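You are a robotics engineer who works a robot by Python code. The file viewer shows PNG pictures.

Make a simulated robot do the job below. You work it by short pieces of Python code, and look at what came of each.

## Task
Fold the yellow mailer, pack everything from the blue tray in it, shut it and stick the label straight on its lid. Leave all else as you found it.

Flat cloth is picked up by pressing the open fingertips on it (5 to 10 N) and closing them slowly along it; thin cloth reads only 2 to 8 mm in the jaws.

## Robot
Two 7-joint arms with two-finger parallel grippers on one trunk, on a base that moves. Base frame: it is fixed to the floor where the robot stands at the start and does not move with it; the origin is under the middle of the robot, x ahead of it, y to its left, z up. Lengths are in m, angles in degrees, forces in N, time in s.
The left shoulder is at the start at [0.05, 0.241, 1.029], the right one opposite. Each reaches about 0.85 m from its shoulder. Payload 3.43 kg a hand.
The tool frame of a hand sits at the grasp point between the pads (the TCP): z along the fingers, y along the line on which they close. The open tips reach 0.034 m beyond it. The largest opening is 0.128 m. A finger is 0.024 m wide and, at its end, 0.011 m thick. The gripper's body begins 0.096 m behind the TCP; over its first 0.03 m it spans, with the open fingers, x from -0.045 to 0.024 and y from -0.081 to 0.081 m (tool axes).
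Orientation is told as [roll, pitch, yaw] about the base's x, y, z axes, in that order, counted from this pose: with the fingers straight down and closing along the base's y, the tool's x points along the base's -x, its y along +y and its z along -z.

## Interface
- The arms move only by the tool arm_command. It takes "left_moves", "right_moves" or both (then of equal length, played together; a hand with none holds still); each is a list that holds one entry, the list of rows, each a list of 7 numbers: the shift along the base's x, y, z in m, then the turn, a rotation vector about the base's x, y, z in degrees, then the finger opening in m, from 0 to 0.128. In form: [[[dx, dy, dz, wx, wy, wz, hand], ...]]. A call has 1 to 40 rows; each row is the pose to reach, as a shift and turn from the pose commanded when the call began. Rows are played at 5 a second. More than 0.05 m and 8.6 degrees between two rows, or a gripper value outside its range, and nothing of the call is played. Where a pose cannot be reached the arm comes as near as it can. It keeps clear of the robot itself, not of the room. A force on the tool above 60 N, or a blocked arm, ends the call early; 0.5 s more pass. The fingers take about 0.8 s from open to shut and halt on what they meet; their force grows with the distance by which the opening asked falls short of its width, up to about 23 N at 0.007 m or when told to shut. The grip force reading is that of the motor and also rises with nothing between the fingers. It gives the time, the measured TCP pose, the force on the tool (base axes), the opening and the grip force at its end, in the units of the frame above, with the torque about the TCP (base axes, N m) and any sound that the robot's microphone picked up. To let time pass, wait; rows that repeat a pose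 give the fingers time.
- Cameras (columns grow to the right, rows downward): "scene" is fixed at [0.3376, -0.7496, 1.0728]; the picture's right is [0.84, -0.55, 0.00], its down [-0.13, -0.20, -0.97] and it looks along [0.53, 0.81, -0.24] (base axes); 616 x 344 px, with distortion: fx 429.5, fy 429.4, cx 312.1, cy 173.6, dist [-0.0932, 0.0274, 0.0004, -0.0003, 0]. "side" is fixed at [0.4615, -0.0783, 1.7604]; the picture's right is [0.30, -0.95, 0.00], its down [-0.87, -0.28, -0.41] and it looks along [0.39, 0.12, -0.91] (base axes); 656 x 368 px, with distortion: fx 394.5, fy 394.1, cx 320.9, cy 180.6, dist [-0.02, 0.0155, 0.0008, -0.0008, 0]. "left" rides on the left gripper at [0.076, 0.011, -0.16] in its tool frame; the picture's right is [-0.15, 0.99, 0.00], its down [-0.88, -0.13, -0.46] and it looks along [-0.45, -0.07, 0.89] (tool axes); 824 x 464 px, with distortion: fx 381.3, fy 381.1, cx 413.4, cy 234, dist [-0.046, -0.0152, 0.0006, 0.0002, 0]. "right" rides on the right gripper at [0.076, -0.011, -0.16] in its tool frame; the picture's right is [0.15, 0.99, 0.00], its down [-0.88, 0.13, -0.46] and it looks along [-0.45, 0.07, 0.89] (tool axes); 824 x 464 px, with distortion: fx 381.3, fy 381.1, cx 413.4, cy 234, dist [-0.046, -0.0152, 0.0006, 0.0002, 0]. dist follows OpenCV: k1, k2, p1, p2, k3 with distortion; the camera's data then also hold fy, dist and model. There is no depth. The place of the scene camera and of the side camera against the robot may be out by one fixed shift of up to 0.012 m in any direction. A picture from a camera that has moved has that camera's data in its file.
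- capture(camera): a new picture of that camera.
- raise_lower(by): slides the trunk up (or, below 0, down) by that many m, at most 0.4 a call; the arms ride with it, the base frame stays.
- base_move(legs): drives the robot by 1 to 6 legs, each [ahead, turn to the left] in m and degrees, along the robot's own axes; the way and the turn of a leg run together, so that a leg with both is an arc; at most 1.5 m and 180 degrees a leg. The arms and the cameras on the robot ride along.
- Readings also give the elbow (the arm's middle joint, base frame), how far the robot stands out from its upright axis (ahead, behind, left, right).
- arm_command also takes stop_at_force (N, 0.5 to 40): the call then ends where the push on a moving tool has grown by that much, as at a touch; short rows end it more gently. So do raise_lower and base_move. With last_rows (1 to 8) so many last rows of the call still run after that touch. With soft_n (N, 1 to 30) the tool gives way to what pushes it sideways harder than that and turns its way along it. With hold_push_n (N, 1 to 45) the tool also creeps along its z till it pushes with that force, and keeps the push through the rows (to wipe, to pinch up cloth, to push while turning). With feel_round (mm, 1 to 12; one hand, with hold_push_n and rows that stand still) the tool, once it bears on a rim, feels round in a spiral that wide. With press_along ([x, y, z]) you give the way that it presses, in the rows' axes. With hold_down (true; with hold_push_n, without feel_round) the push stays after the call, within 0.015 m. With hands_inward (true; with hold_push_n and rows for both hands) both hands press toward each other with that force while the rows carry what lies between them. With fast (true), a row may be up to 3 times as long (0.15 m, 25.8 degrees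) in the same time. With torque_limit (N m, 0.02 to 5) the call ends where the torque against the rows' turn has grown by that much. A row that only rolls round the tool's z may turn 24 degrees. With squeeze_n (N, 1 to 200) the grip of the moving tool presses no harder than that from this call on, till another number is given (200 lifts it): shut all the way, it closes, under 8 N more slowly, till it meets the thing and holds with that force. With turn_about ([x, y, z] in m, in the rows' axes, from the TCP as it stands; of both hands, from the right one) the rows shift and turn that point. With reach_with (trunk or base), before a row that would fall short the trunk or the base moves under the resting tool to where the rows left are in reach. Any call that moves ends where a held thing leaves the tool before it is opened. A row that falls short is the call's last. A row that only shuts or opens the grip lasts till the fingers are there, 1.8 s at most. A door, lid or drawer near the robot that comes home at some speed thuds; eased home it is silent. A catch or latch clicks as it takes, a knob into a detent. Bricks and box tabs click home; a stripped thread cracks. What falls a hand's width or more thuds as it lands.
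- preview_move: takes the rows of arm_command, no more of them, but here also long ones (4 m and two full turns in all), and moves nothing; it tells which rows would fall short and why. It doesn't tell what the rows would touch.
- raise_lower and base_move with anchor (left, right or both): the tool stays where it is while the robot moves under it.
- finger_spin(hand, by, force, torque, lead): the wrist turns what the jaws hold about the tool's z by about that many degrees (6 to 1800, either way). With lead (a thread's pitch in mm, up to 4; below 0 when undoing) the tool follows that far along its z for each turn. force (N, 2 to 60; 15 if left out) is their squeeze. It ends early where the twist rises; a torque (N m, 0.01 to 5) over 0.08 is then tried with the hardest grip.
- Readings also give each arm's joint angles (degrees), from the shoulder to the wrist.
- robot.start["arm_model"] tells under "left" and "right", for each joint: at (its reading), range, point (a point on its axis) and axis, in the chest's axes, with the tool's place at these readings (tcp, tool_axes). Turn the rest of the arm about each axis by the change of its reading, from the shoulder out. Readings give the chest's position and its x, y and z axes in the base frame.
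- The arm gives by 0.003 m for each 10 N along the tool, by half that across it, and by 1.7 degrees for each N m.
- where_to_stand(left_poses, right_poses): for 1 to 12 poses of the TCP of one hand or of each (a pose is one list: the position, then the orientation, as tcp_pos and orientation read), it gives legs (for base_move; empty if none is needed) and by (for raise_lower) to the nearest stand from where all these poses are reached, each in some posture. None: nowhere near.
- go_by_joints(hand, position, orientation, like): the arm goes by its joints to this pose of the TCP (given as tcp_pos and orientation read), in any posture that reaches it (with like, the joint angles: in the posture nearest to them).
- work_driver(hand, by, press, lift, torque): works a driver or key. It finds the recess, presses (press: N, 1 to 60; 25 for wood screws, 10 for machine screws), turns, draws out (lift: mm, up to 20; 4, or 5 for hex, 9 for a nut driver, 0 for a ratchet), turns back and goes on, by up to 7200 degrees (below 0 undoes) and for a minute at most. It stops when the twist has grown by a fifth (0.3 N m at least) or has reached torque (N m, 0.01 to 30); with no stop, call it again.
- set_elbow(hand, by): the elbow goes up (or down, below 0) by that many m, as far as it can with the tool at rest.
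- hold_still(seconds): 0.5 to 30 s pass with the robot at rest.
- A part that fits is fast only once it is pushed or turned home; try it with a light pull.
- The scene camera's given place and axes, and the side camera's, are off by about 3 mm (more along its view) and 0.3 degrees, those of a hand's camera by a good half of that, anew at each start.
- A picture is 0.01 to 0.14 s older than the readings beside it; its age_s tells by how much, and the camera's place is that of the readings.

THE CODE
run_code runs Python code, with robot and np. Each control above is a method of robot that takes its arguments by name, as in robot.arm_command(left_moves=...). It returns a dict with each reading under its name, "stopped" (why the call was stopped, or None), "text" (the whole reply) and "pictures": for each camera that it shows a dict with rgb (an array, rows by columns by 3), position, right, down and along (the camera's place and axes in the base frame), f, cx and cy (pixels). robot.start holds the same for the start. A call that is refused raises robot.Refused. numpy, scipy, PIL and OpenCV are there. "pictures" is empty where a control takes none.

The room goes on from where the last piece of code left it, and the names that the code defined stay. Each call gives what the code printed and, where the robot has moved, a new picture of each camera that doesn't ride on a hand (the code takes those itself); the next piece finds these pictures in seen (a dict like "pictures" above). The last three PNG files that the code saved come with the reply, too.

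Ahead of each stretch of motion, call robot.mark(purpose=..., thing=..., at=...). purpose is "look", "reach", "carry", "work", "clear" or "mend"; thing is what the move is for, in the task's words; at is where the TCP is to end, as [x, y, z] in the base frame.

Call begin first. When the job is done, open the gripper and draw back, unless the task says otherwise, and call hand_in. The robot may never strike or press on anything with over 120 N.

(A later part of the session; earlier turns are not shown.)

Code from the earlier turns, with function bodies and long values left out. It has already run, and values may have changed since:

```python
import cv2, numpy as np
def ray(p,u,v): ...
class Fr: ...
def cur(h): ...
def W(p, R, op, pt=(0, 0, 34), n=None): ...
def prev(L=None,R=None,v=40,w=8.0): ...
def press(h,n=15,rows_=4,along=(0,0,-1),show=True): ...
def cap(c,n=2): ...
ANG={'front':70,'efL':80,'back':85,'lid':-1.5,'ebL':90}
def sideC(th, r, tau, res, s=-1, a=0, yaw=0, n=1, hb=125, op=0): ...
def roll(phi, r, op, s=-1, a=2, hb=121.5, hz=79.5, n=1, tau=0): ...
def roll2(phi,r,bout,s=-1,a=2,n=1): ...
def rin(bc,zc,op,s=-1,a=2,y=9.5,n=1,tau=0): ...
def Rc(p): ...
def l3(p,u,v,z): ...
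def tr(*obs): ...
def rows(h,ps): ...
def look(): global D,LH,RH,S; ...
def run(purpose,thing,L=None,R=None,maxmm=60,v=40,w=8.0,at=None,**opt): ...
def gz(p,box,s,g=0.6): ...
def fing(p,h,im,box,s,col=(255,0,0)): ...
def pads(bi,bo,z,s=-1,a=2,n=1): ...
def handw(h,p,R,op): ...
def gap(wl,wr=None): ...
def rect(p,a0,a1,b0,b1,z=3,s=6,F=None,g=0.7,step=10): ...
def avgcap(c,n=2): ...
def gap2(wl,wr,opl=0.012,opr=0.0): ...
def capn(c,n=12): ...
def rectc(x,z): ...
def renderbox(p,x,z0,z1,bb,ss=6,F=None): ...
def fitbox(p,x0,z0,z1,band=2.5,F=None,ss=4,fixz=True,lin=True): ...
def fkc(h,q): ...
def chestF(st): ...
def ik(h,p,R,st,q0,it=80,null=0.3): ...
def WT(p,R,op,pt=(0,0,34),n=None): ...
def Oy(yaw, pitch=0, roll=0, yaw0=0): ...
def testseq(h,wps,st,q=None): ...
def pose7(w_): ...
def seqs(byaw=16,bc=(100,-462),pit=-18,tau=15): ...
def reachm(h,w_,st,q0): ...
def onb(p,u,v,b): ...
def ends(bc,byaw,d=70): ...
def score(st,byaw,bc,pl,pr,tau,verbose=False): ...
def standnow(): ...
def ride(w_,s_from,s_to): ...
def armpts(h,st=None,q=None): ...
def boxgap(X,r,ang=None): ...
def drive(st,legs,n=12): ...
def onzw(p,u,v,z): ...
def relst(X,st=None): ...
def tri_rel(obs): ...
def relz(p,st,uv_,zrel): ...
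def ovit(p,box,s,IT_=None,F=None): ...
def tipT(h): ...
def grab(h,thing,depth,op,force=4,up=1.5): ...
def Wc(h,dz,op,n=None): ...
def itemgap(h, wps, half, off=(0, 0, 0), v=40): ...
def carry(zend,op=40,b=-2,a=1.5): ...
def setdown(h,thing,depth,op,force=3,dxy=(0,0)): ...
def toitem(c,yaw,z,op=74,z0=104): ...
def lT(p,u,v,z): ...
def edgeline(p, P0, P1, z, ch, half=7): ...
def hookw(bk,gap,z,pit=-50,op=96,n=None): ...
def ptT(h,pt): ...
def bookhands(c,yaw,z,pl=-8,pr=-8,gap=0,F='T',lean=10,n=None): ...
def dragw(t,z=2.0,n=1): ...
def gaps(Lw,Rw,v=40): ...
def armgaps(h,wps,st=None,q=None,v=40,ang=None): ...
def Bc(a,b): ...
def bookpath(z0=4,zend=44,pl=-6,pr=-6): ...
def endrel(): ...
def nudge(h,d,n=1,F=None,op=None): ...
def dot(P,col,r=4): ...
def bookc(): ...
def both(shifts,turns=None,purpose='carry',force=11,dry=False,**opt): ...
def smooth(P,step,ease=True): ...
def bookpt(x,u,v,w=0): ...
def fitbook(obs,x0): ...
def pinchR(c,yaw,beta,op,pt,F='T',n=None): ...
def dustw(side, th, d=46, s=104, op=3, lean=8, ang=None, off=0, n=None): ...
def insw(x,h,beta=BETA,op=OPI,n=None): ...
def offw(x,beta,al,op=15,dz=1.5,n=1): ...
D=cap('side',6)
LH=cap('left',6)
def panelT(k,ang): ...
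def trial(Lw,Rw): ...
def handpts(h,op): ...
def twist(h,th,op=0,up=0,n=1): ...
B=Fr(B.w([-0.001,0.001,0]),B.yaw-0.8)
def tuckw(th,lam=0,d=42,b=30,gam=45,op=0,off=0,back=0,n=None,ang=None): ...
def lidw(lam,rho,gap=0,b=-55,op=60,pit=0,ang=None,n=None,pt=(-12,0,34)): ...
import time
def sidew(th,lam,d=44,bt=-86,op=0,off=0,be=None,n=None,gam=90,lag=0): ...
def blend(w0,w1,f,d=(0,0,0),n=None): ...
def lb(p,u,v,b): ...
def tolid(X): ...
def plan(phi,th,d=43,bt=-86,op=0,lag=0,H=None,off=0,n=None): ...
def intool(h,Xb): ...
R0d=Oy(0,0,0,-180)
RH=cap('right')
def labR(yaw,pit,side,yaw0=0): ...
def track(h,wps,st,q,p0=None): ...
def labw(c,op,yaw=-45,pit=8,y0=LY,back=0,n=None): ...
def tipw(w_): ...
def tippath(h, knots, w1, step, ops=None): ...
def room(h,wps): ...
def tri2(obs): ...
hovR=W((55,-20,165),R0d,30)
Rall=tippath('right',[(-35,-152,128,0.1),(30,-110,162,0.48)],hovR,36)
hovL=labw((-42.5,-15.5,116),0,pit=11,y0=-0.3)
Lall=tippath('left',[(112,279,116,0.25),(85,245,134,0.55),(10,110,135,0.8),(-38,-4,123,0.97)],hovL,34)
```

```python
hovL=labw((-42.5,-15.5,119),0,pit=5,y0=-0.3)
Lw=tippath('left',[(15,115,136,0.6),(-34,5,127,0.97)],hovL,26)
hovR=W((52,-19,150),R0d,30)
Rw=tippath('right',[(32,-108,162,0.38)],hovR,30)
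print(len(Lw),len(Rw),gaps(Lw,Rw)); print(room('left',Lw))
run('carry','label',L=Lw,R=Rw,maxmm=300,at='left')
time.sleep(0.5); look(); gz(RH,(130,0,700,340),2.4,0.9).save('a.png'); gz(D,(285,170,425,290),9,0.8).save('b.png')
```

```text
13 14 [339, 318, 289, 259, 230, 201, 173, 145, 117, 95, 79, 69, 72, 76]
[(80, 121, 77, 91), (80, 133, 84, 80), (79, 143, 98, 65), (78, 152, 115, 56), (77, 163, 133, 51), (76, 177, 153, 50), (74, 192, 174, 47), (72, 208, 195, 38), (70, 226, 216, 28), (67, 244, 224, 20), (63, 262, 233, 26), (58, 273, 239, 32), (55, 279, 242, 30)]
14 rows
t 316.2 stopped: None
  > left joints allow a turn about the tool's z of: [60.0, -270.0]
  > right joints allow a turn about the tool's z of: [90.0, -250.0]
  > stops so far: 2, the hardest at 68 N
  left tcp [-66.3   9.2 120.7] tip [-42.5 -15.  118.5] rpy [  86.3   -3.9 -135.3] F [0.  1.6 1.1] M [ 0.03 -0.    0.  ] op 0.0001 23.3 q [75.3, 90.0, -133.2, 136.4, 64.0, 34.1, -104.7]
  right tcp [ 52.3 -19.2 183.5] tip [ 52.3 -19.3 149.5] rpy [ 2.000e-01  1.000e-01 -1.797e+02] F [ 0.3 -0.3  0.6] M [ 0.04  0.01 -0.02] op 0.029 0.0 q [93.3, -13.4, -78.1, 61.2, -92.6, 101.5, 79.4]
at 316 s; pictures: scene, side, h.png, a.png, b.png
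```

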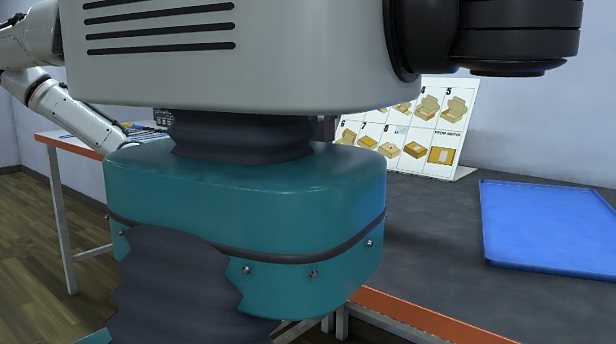

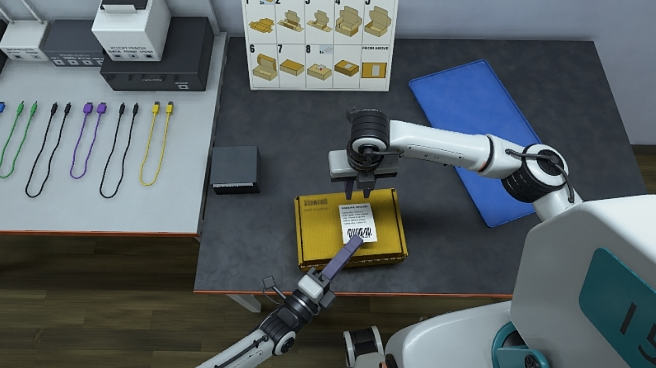

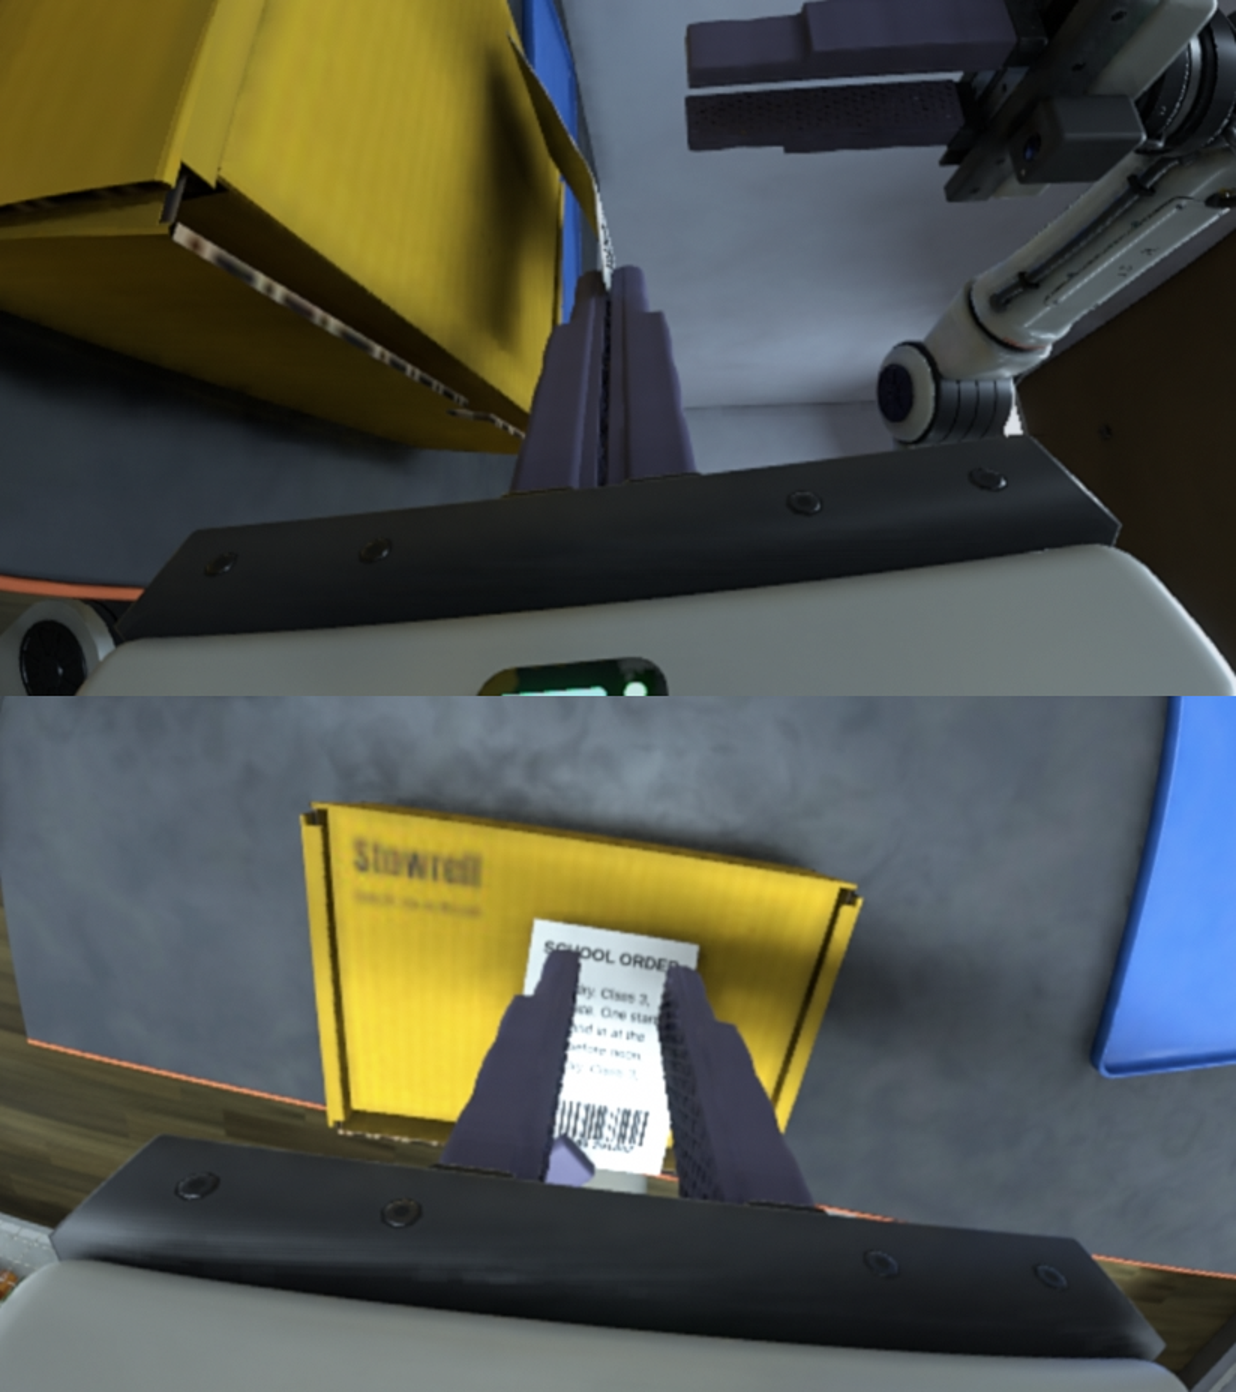

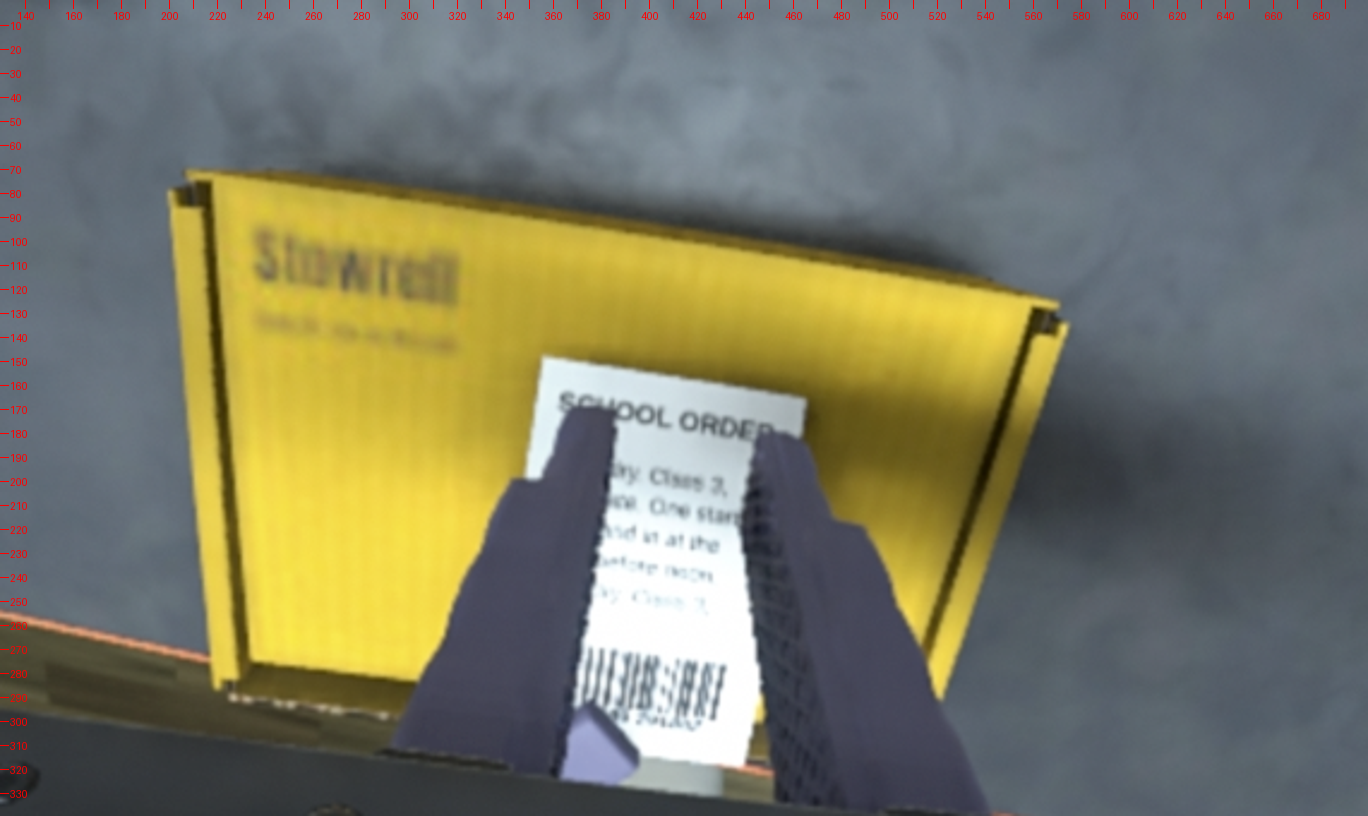

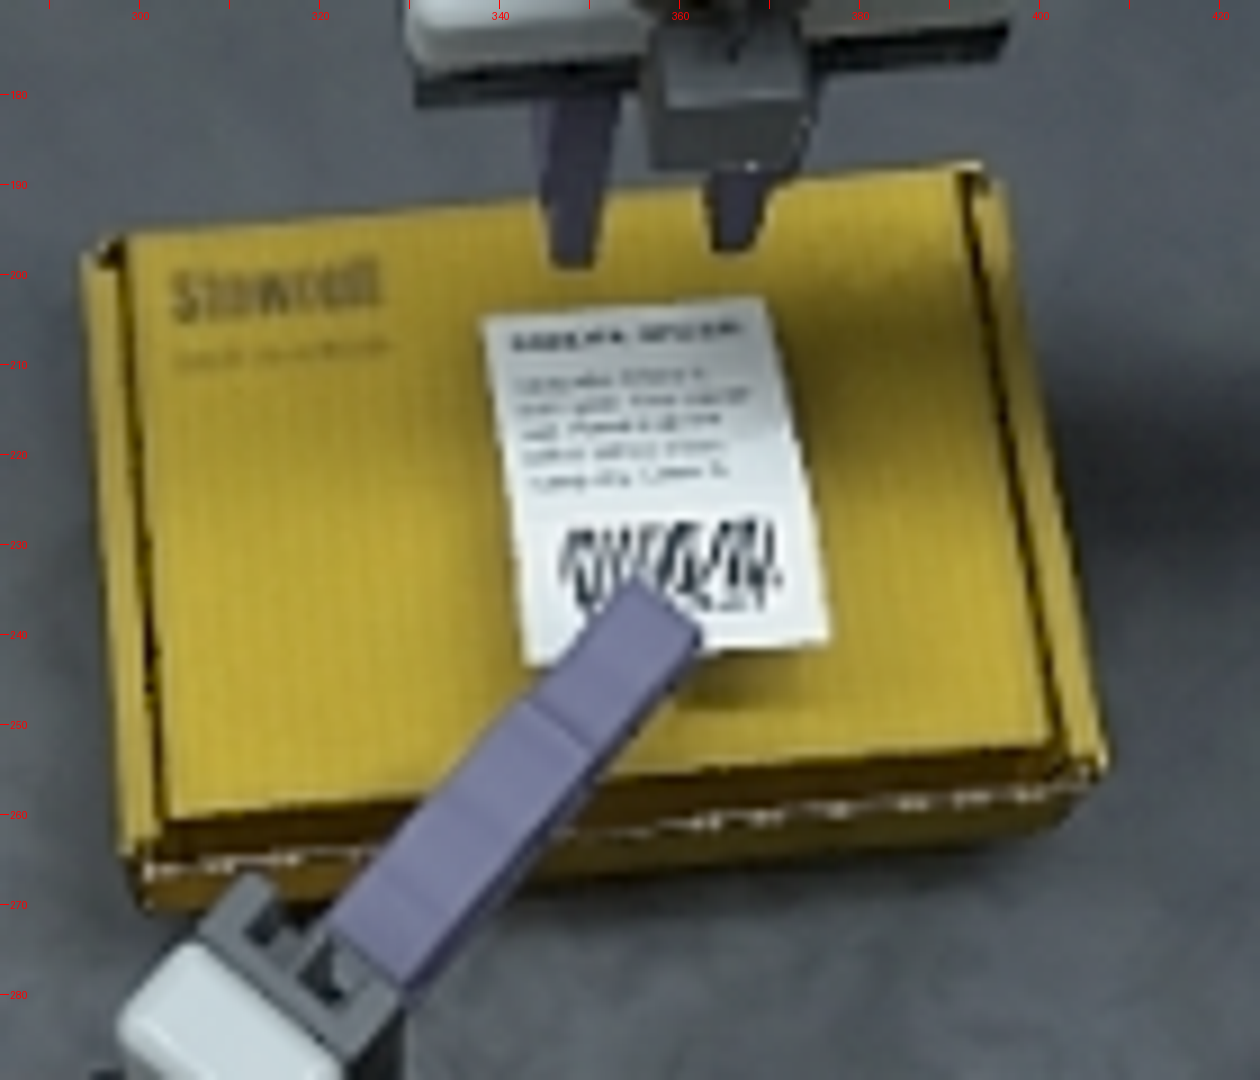

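```python
RHh=RH
zf=[]
for nm,o in [('RL',[(RH,355.7,147.5),(D,337.8,204.5)]),('RR',[(RH,465.5,165),(D,369,202.3)]),('RL',[(RH,355.7,147.5),(LH,339.5,20)]),('FR',[(RH,439.5,318.5),(D,376.7,240.5)])]:
    print(nm,*tri2(o))
def sub_edge(p,p0,p1,ch,n=14,rg=3):
    # sub-pixel edge points across the segment p0-p1
    im=cv2.GaussianBlur(p['rgb'].astype(np.float32),(0,0),0.6); Y=ch(im).astype(np.float32); p0=np.array(p0,float);p1=np.array(p1,float)
    t=(p1-p0)/np.linalg.norm(p1-p0); nn=np.array([-t[1],t[0]]); s=np.arange(-rg,rg+.01,.125); out=[]
    for f in np.linspace(0,1,n):
        q=p0+(p1-p0)*f; G=(q+s[:,None]*nn).astype(np.float32); pr=cv2.remap(Y,G[None,:,0],G[None,:,1],cv2.INTER_LINEAR)[0]
        g=np.abs(np.gradient(pr)); g=np.maximum(g-0.4*g.max(),0); out.append(q+nn*(g@s/g.sum()))
    return np.array(out)
def l3f(p,u,v,z):
    o,d=ray(p,u,v); zz=B.o[2]+z/1000; return B.l(o+d*(zz-o[2])/d[2])*1000
def linefit(p,uv,z,along):
    X=np.array([l3f(p,u,v,z) for u,v in uv])
    if along=='b': k=np.polyfit(X[:,1],X[:,0],1); return round(-np.degrees(np.arctan(k[0])),2),round(k[1],1)
    k=np.polyfit(X[:,0],X[:,1],1); return round(np.degrees(np.arctan(k[0])),2),round(k[1],1)
blue=lambda im:im[...,2]; red=lambda im:im[...,0]
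print('label far edge',linefit(RH,sub_edge(RH,(360,148),(461,164),blue),89,'b'))
print('label corners',l3(RH,355.7,147.5,89),l3(RH,465.5,165,89),l3(RH,439.5,318.5,119))
print('lid corners',l3(RH,217.5,72,77),l3(RH,559,123,77),l3(RH,234.5,274.5,73.5))
print('left wall',linefit(RH,sub_edge(RH,(200.5,90),(217,275),red),76,'a'),'right wall',linefit(RH,sub_edge(RH,(571.5,142),(524,284),red),76,'a'))
print('side cam: label far',linefit(D,sub_edge(D,(340,204.3),(367,202.5),blue,rg=2),89,'b'),'lid front',linefit(D,sub_edge(D,(305,260.1),(398,252),red,rg=2),74,'b'))
```

```text
RL [55.  21.3 77.4] [np.float64(0.8), np.float64(0.8)]
RR [ 54.1 -57.1  77.3] [np.float64(0.4), np.float64(0.4)]
RL [56.  20.2 84.2] [np.float64(1.5), np.float64(1.5)]
FR [-54.4 -55.3 118.2] [np.float64(0.3), np.float64(0.3)]
label far edge (np.float64(-0.81), np.float64(57.9))
label corners [58.3 20.9 89. ] [ 57.3 -55.3  89. ] [-53.7 -55.4 119. ]
lid corners [ 92.9 117.5  77. ] [  93.6 -115.8   77. ] [-69.9 116.6  73.5]
left wall (np.float64(-0.01), np.float64(130.2)) right wall (np.float64(-0.25), np.float64(-129.5))
side cam: label far (np.float64(-0.38), np.float64(49.4)) lid front (np.float64(0.09), np.float64(-74.3))
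at 316 s; pictures: none, as the robot has not moved
```

```python
Lw=[labw(c,0,pit=p_,y0=0.1,n=1) for c,p_ in [((-41,-15.2,117),5),((-38.8,-15.2,113),5.5),((-38,-15.2,108),6),((-39,-15.2,103),7.5),((-40,-15.2,98),9.2),((-40.7,-15.2,93.5),10.8),((-41,-15.2,91),11.7),((-41,-15.2,90),12)]]
Rw=[W(p,R0d,32,n=1) for p in smooth([(52,-19,150),(47,-17.3,110),(47,-17.3,90)],11)]
print(room('left',Lw),gaps(Lw,Rw))
run('carry','label',L=Lw,R=Rw,maxmm=70,at='left')
time.sleep(0.3); look(); gz(LH,(260,0,520,260),4,0.7).save('a.png'); gz(D,(285,170,425,290),9,0.8).save('b.png')
```

```text
[(53, 278, 241, 28), (49, 276, 239, 24), (45, 274, 237, 19), (42, 273, 238, 15), (40, 273, 238, 11), (38, 273, 238, 7), (37, 273, 237, 5), (36, 272, 237, 3)] [74, 69, 66, 65, 65, 66, 66, 66]
8 rows
t 318.0 stopped: None
  > left joints allow a turn about the tool's z of: [70.0, -270.0]
  > right joints allow a turn about the tool's z of: [90.0, -250.0]
  > stops so far: 2, the hardest at 68 N
  left tcp [-64.1   9.8  93.2] tip [-40.5 -14.2  88.2] rpy [  81.4   -8.7 -134.3] F [-0.8 -0.8  0.8] M [-0.   -0.01  0.  ] op 0.0001 23.4 q [74.4, 88.1, -132.9, 135.2, 68.4, 30.7, -103.5]
  right tcp [ 48.  -16.5 123.1] tip [ 48.1 -16.6  89.1] rpy [   0.2    0.2 -179.7] F [ 0.5 -1.1 -0.9] M [-0.01 -0.06  0.01] op 0.0319 0.0 q [90.0, -12.4, -85.7, 63.9, -92.0, 94.1, 81.0]
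at 318 s; pictures: scene, side, h.png, a.png, b.png
```

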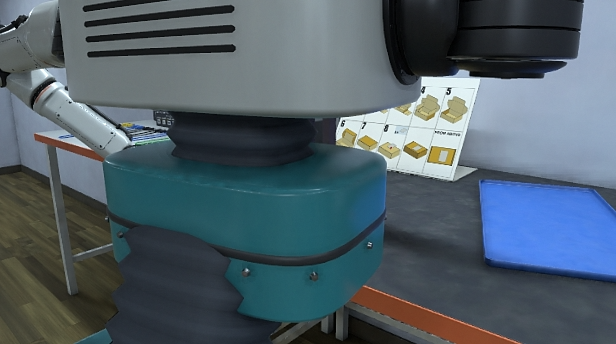

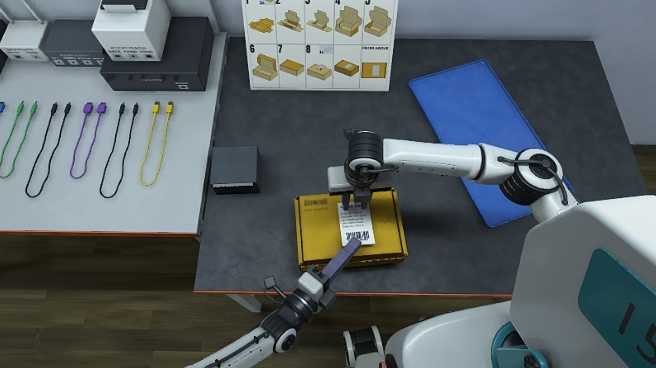

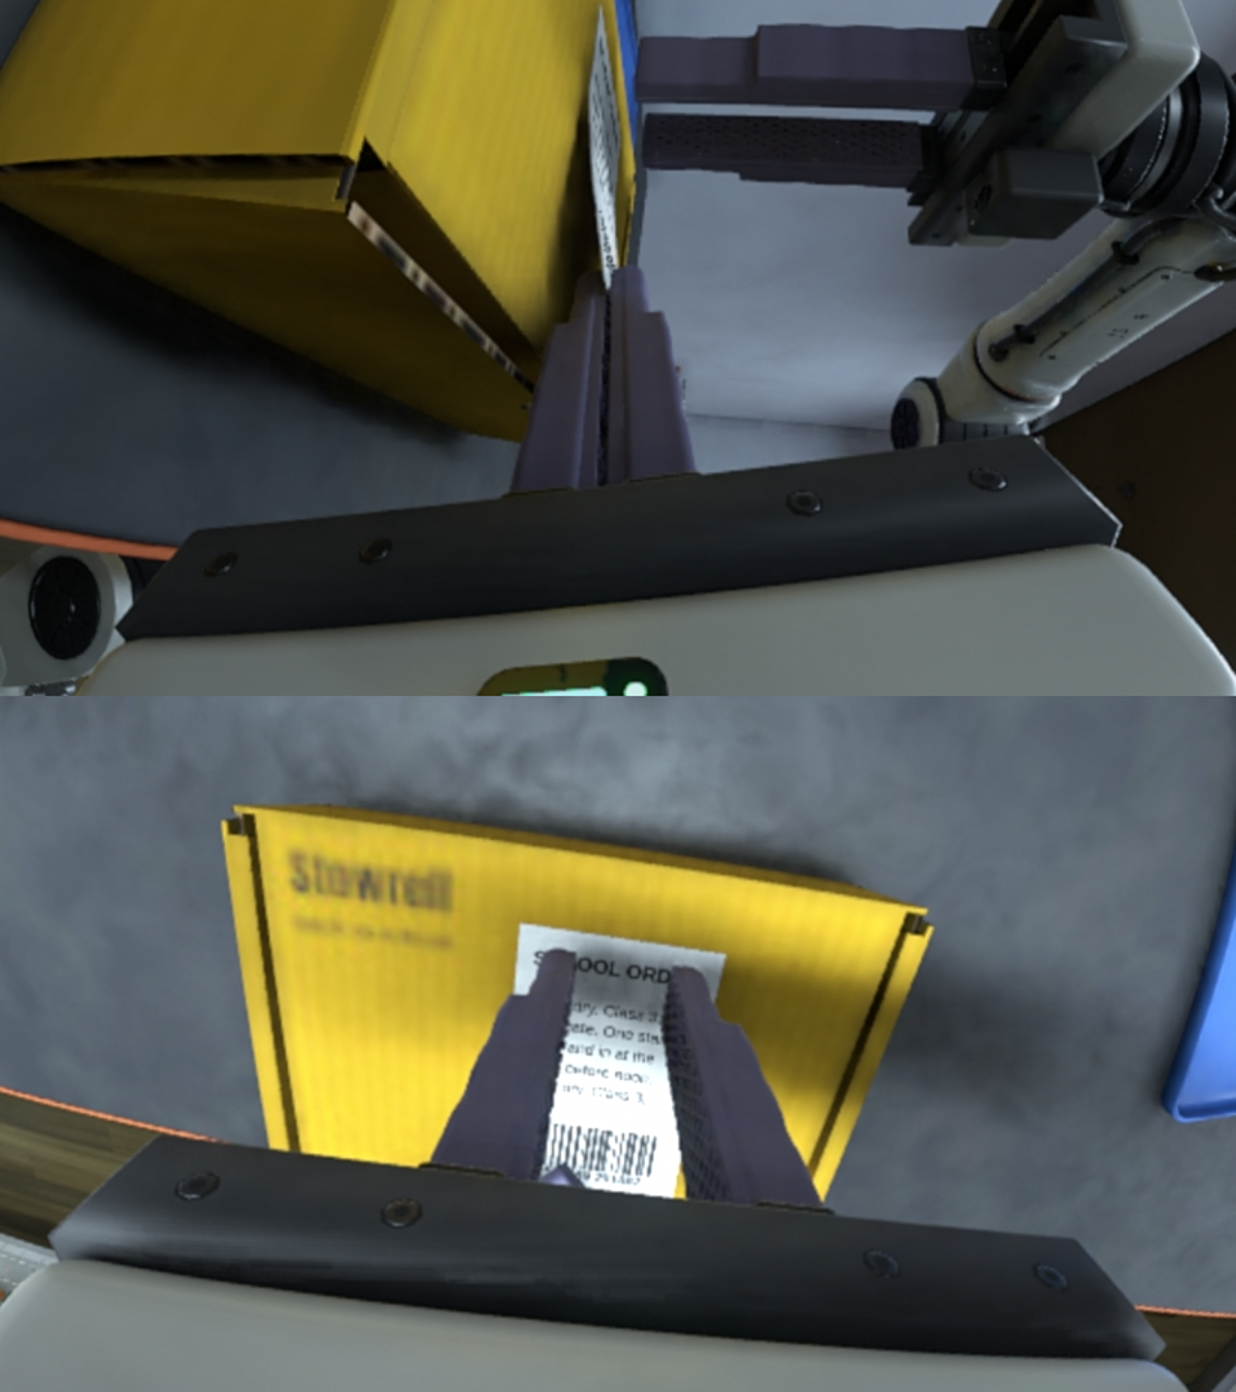

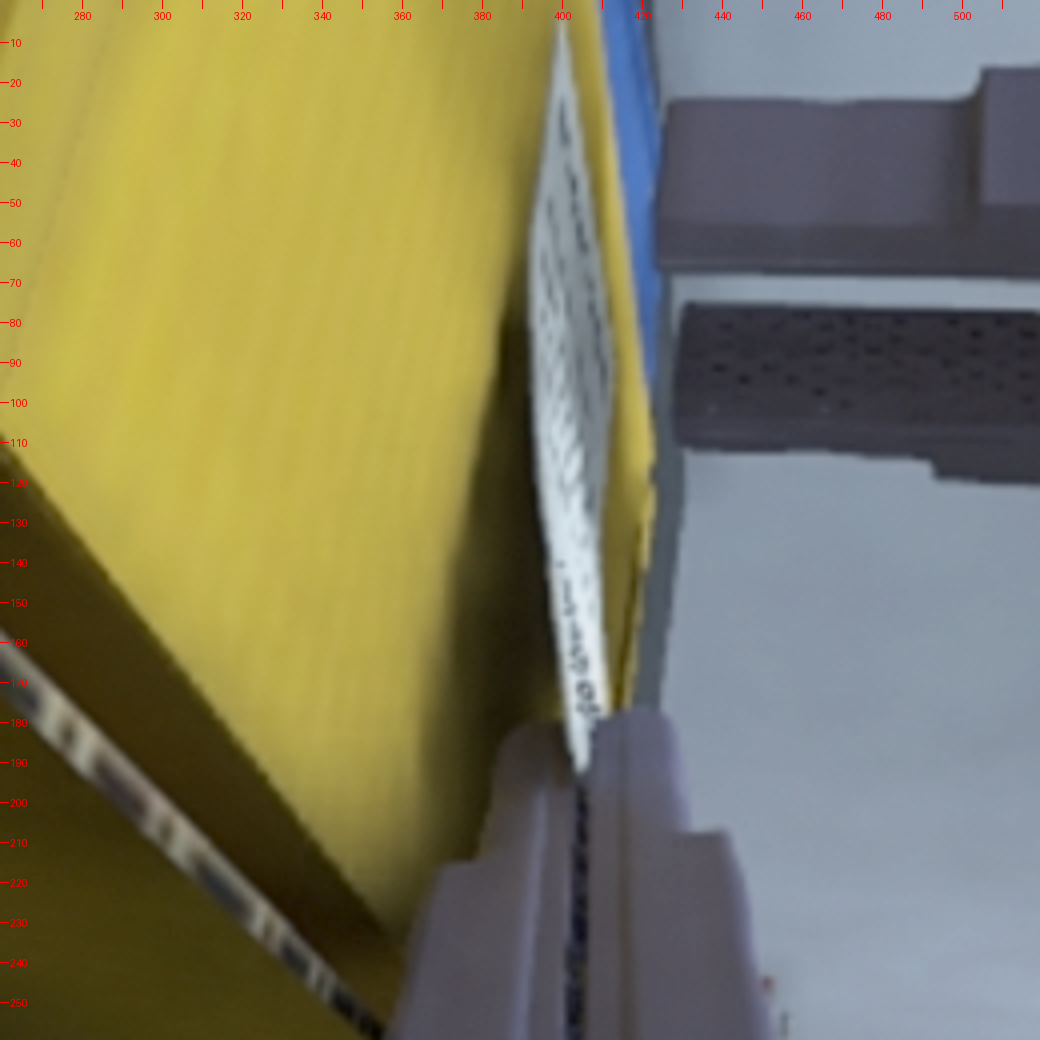

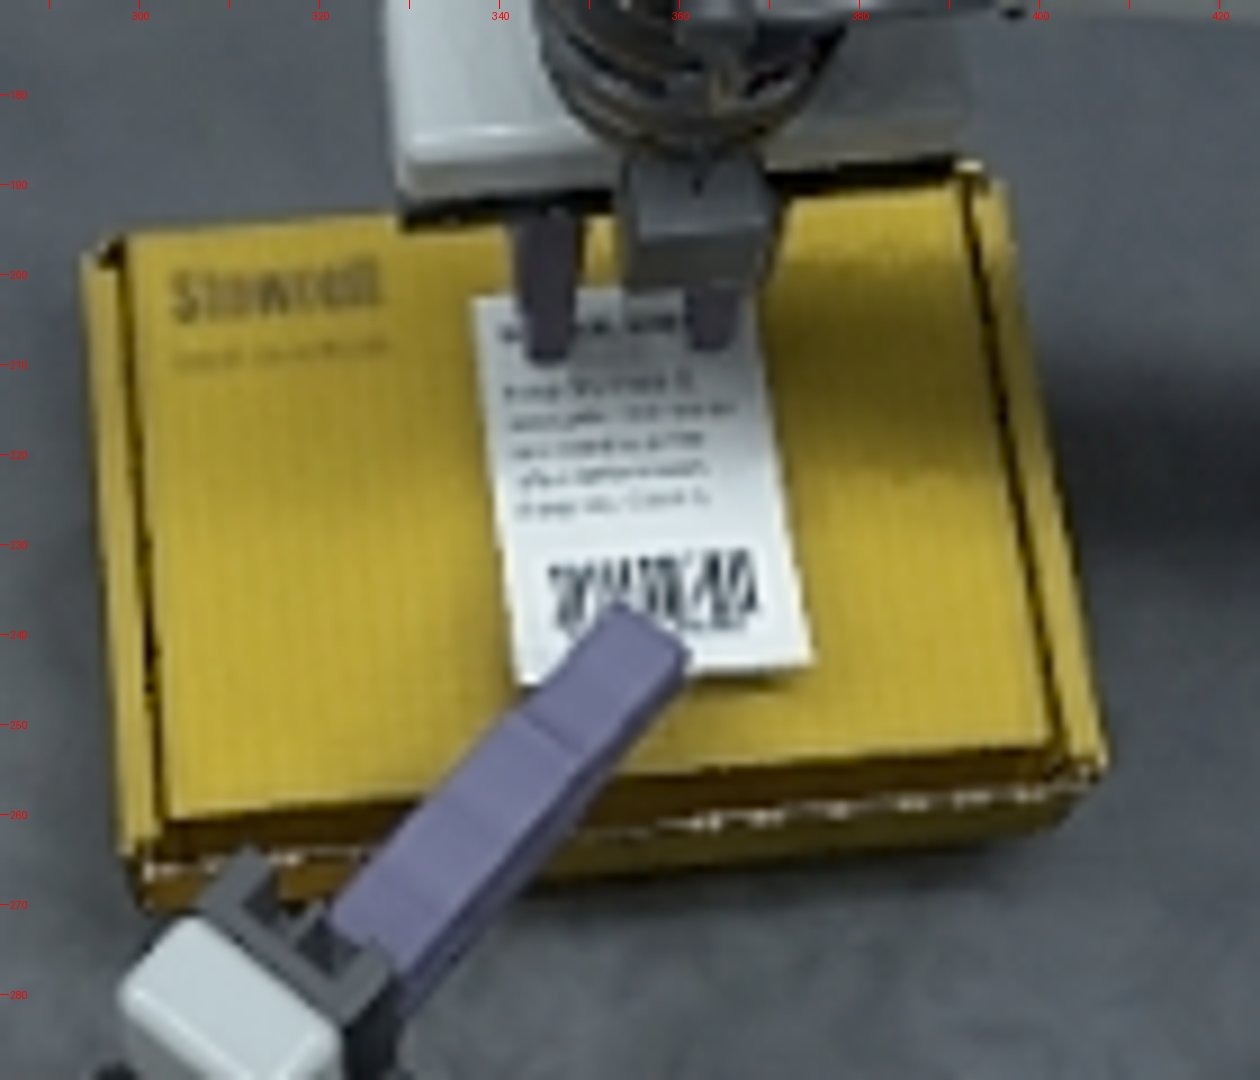

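```python
e=linefit(RH,sub_edge(RH,(351,152),(479,171.5),blue),77,'b'); print('label far edge',e,l3(RH,346.7,151.3,77),l3(RH,484,172.3,77))
wl=linefit(RH,sub_edge(RH,(149.5,95),(178,290),red),76,'a'); wr=linefit(RH,sub_edge(RH,(618,163),(553,325),red),76,'a'); print(wl,wr,l3(RH,167,75,77),l3(RH,605,140.5,77))
if abs(e[0]-(wl[0]+wr[0])/2)<1.5:
    run('work','label',R=[W((47,-17,z),R0d,32,n=1) for z in(85,81,78,76,74.5,73,71.5,70,68.5,67)],stop_at_force=9)
    r=press('right',10,3)
```

```text
label far edge (np.float64(-0.31), np.float64(63.6)) [63.5 23.  77. ] [ 63.  -54.2  77. ]
(np.float64(0.12), np.float64(129.9)) (np.float64(-0.17), np.float64(-128.7)) [ 90.8 118.1  77. ] [  91. -116.   77.]
10 rows
t 320.2 stopped: stopped in row 9 (right hand): the force on the tool changed by as much as was asked; the commanded pose now lies on the row's line, as far along as the tool got
  > right joints allow a turn about the tool's z of: [90.0, -250.0]
  > stops so far: 2, the hardest at 68 N
  > stopped in row 9 (right hand): the force on the tool changed by as much as was asked; the commanded pose now lies on the row's line, as far along as the tool got
  left tcp [-63.8   9.6  93.3] tip [-40.3 -14.4  88.3] rpy [  81.4   -8.7 -134.3] F [0.1 0.1 0.4] M [-0.02  0.02  0.02] op 0.0001 23.1 q [74.4, 88.1, -132.8, 135.2, 68.5, 30.7, -103.6]
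  right tcp [ 47.7 -17.4 109.5] tip [ 47.8 -17.5  75.5] rpy [   0.2    0.2 -179.7] F [-0.3 -0.4  1.2] M [-0.   -0.01  0.02] op 0.0317 0.0 q [88.7, -12.2, -86.7, 64.2, -92.8, 92.8, 81.1]
t 321.0 stopped: None
  > right joints allow a turn about the tool's z of: [90.0, -250.0]
  > stops so far: 2, the hardest at 68 N
  left tcp [-63.8   9.6  93.1] tip [-40.3 -14.4  88.1] rpy [  81.4   -8.6 -134.3] F [ 0.6 -0.5  0.1] M [ 0.04 -0.02 -0.02] op 0.0001 23.2 q [74.4, 88.0, -132.8, 135.1, 68.7, 30.7, -103.7]
  right tcp [ 47.6 -17.5 109.3] tip [ 47.7 -17.5  75.3] rpy [ 1.000e-01  3.000e-01 -1.797e+02] F [-0.1 -2.1 10.5] M [-0.02 -0.08 -0.01] op 0.0317 0.0 q [88.7, -12.1, -86.8, 64.4, -93.0, 92.6, 81.2]
at 321 s; pictures: scene, side
```

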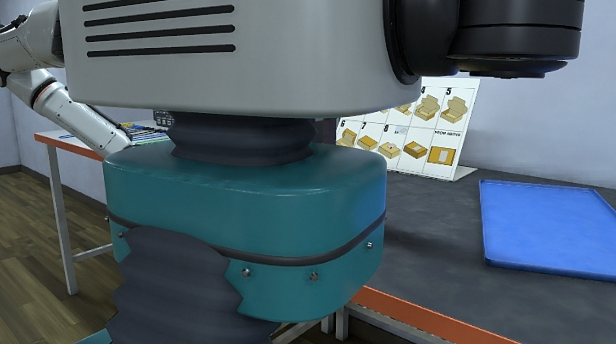

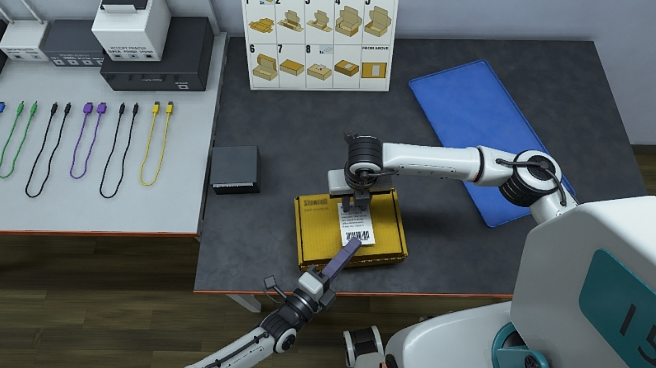

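```python
c0=np.array([-41,-15.2,90.0])
Lw=[labw(c0+[0,0,1.5],4,pit=12,y0=0.1,n=1),labw(c0+[0,0,3.5],8,pit=12,y0=0.1,n=1),labw(c0+[0,0,3.5],9,pit=12,y0=0.1,back=7,n=1),labw(c0+[0,0,3.5],9,pit=12,y0=0.1,back=20,n=1),labw(c0+[0,0,4],10,pit=12,y0=0.1,back=36,n=1),
    labw((-74,36,107),18,pit=12,y0=0.1,n=1),labw((-78,70,118),27,pit=12,y0=0.1,n=1),labw((-80,108,127),35,pit=12,y0=0.1,n=1),labw((-80,142,133),42,pit=12,y0=0.1,n=1),labw((-80,166,137),47,pit=12,y0=0.1,n=1),labw((-80,178,139),50,pit=12,y0=0.1,n=1)]
print(room('left',Lw))
run('clear','label',L=Lw,maxmm=230)
time.sleep(0.3); look(); gz(D,(285,170,425,290),9,0.8).save('b.png')
```

```text
[(37, 273, 237, 3), (39, 273, 238, 3), (41, 273, 242, 4), (42, 273, 250, 6), (45, 275, 261, 8), (53, 267, 262, 12), (64, 258, 247, 18), (73, 249, 231, 23), (79, 243, 220, 31), (83, 242, 215, 44), (85, 242, 213, 53)]
11 rows
t 324.2 stopped: None
  > left joints allow a turn about the tool's z of: [190.0, -240.0]
  > stops so far: 2, the hardest at 68 N
  left tcp [-102.1  202.9  142.8] tip [-78.5 178.8 137.8] rpy [  81.5   -8.6 -134.3] F [0.  0.5 0.1] M [0.   0.01 0.01] op 0.0495 0.0 q [52.6, 113.8, -102.1, 115.4, 21.7, 56.3, -45.1]
  right tcp [ 46.8 -17.6 109.6] tip [ 46.9 -17.6  75.6] rpy [   0.     0.3 -179.8] F [-1.7  0.5 10.9] M [-0.03 -0.1  -0.06] op 0.0317 0.0 q [88.4, -12.1, -86.9, 64.4, -93.1, 92.4, 81.3]
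at 324 s; pictures: scene, side, h.png, b.png
```

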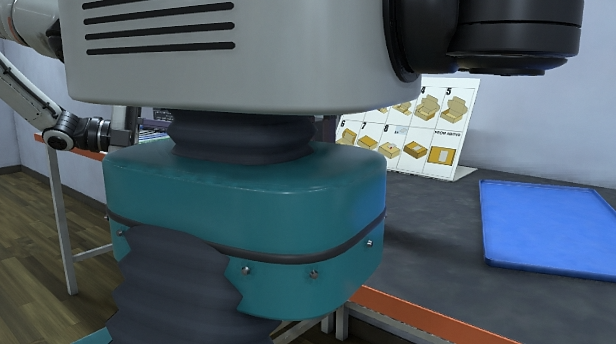

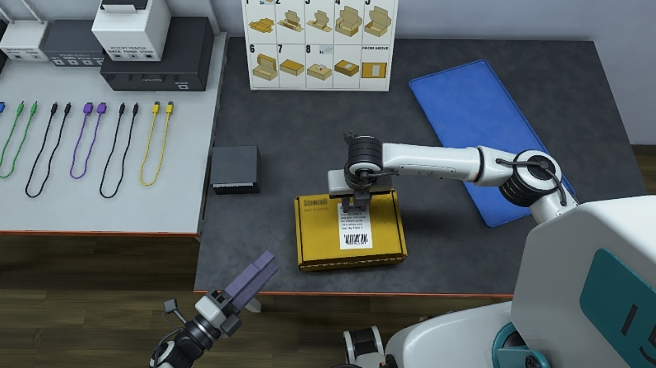

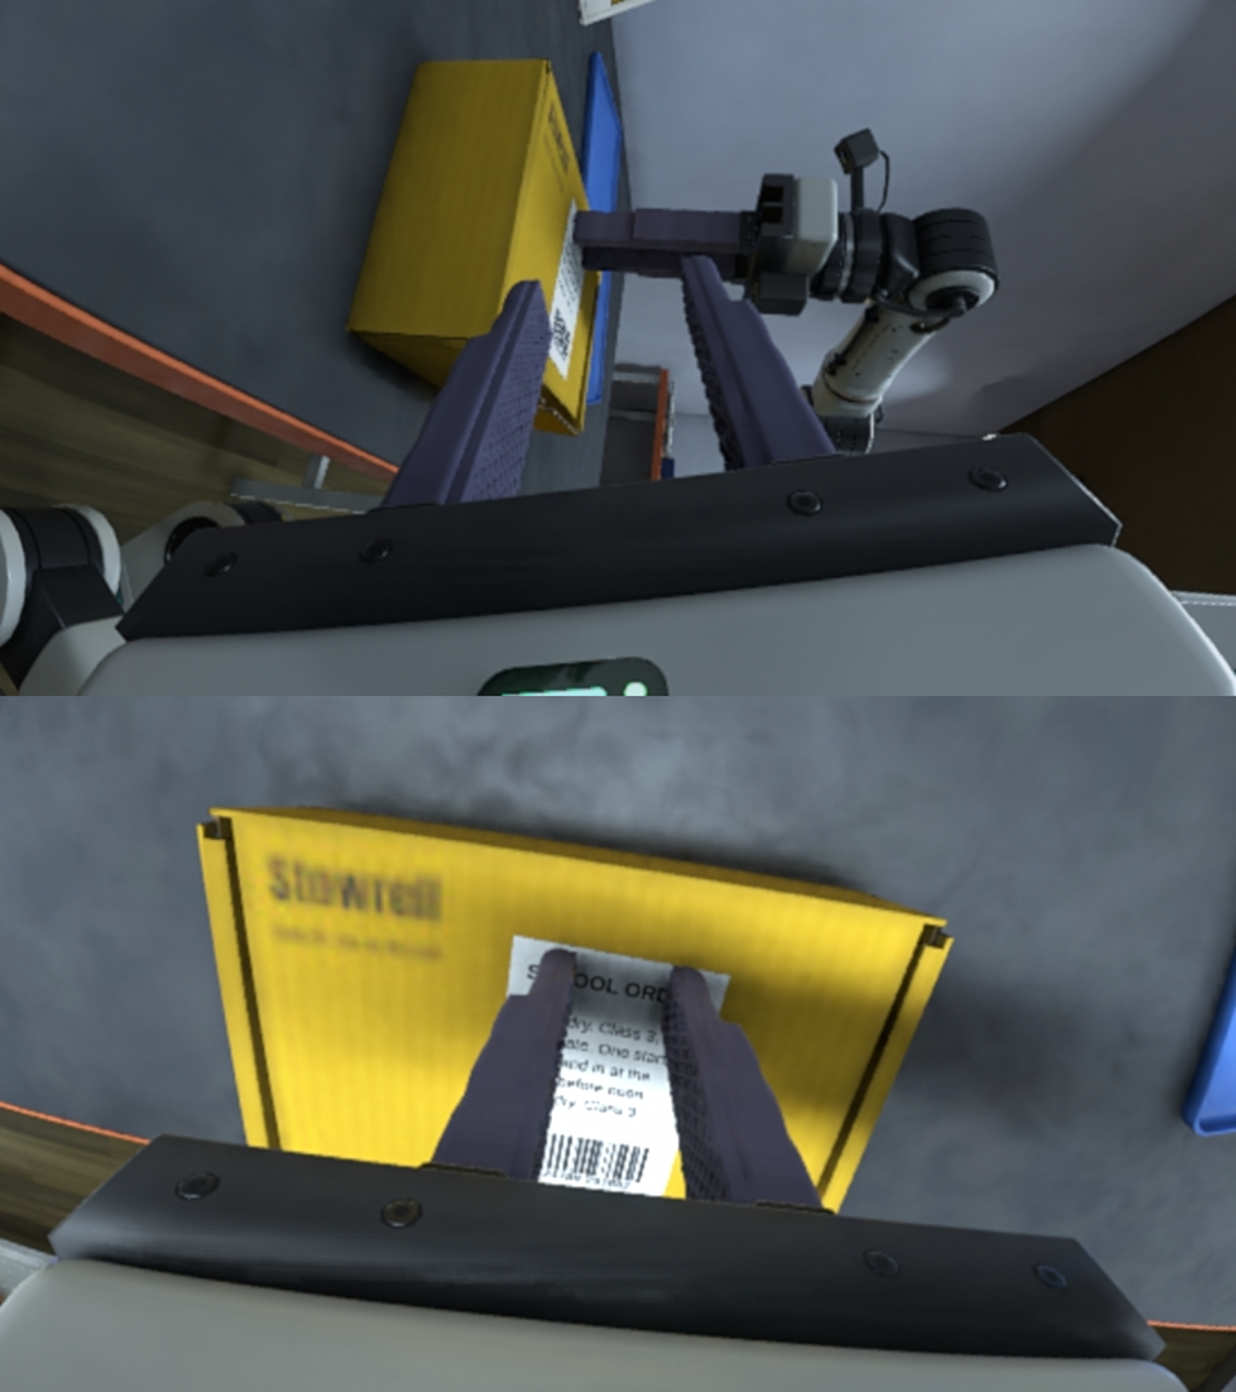

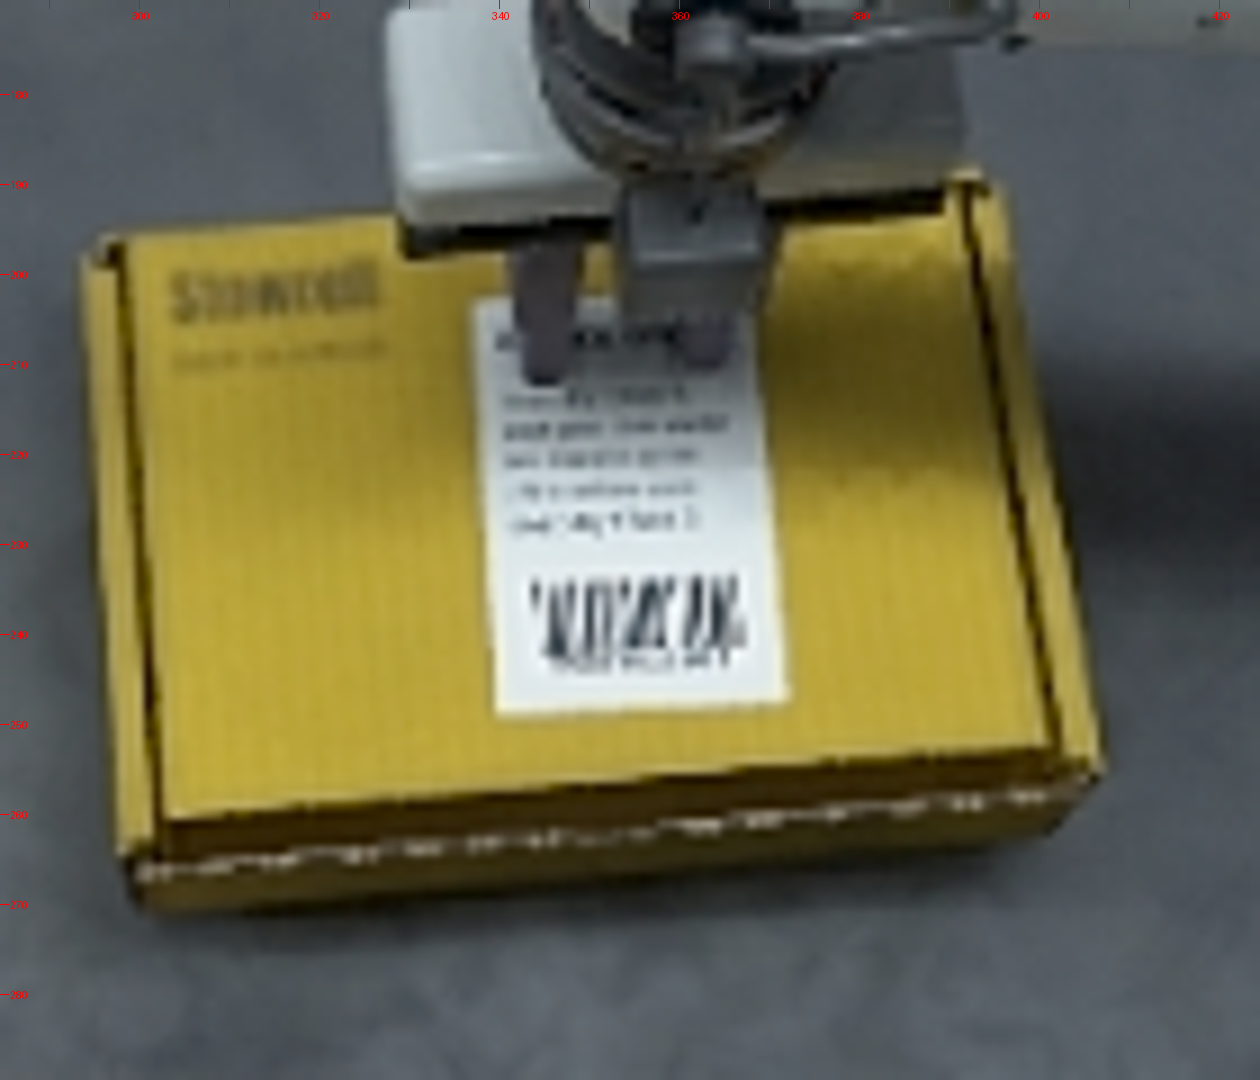

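```python
RH=cap('right',4); D=cap('side',6)
gz(RH,(120,60,660,340),2.6,0.9).save('a.png')
e=linefit(RH,sub_edge(RH,(347,160.5),(362,163),blue,n=6),77,'b'); 
uv=np.vstack([sub_edge(RH,(346,160.3),(358,162.3),blue,n=5),sub_edge(RH,(470,182.5),(483,185),blue,n=5)]); print('label far edge',linefit(RH,uv,76.5,'b'))
print('corners',l3(RH,343.2,159.7,76.5),l3(RH,487,185.7,76.5), 'right edge low',l3(RH,443,330,75),l3(RH,450,305,75))
wl=linefit(RH,sub_edge(RH,(134,97),(163,290),red),76,'a'); wr=linefit(RH,sub_edge(RH,(631,170),(560,335),red),76,'a'); print(wl,wr)
print('side cam: label near',linefit(D,sub_edge(D,(342,248.9),(370,247.4),blue,rg=2),75,'b'),'left',linefit(D,sub_edge(D,(337.2,205),(339.5,247),blue,rg=2),76,'a'),'right',linefit(D,sub_edge(D,(368.7,213),(372,245),blue,rg=2),76,'a'))
print('lid front',linefit(D,sub_edge(D,(305,260.4),(398,252.2),red,rg=2),74,'b'),'wall L',linefit(D,sub_edge(D,(293.7,202),(297.4,261),red,rg=2),76,'a'),'wall R',linefit(D,sub_edge(D,(396.3,194),(406.6,251),red,rg=2),76,'a'))
```

```text
label far edge (np.float64(-2.46), np.float64(63.8))
corners [64.5 22.5 76.5] [ 61.6 -54.6  76.5] right edge low [-40.9 -49.9  75. ] [-20.1 -50.5  75. ]
(np.float64(-0.13), np.float64(130.7)) (np.float64(-0.44), np.float64(-128.9))
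side cam: label near (np.float64(-2.41), np.float64(-56.8)) left (np.float64(-2.49), np.float64(24.7)) right (np.float64(-2.65), np.float64(-51.9))
lid front (np.float64(0.05), np.float64(-75.1)) wall L (np.float64(0.23), np.float64(127.1)) wall R (np.float64(0.72), np.float64(-127.1))
at 324 s; pictures: a.png
```

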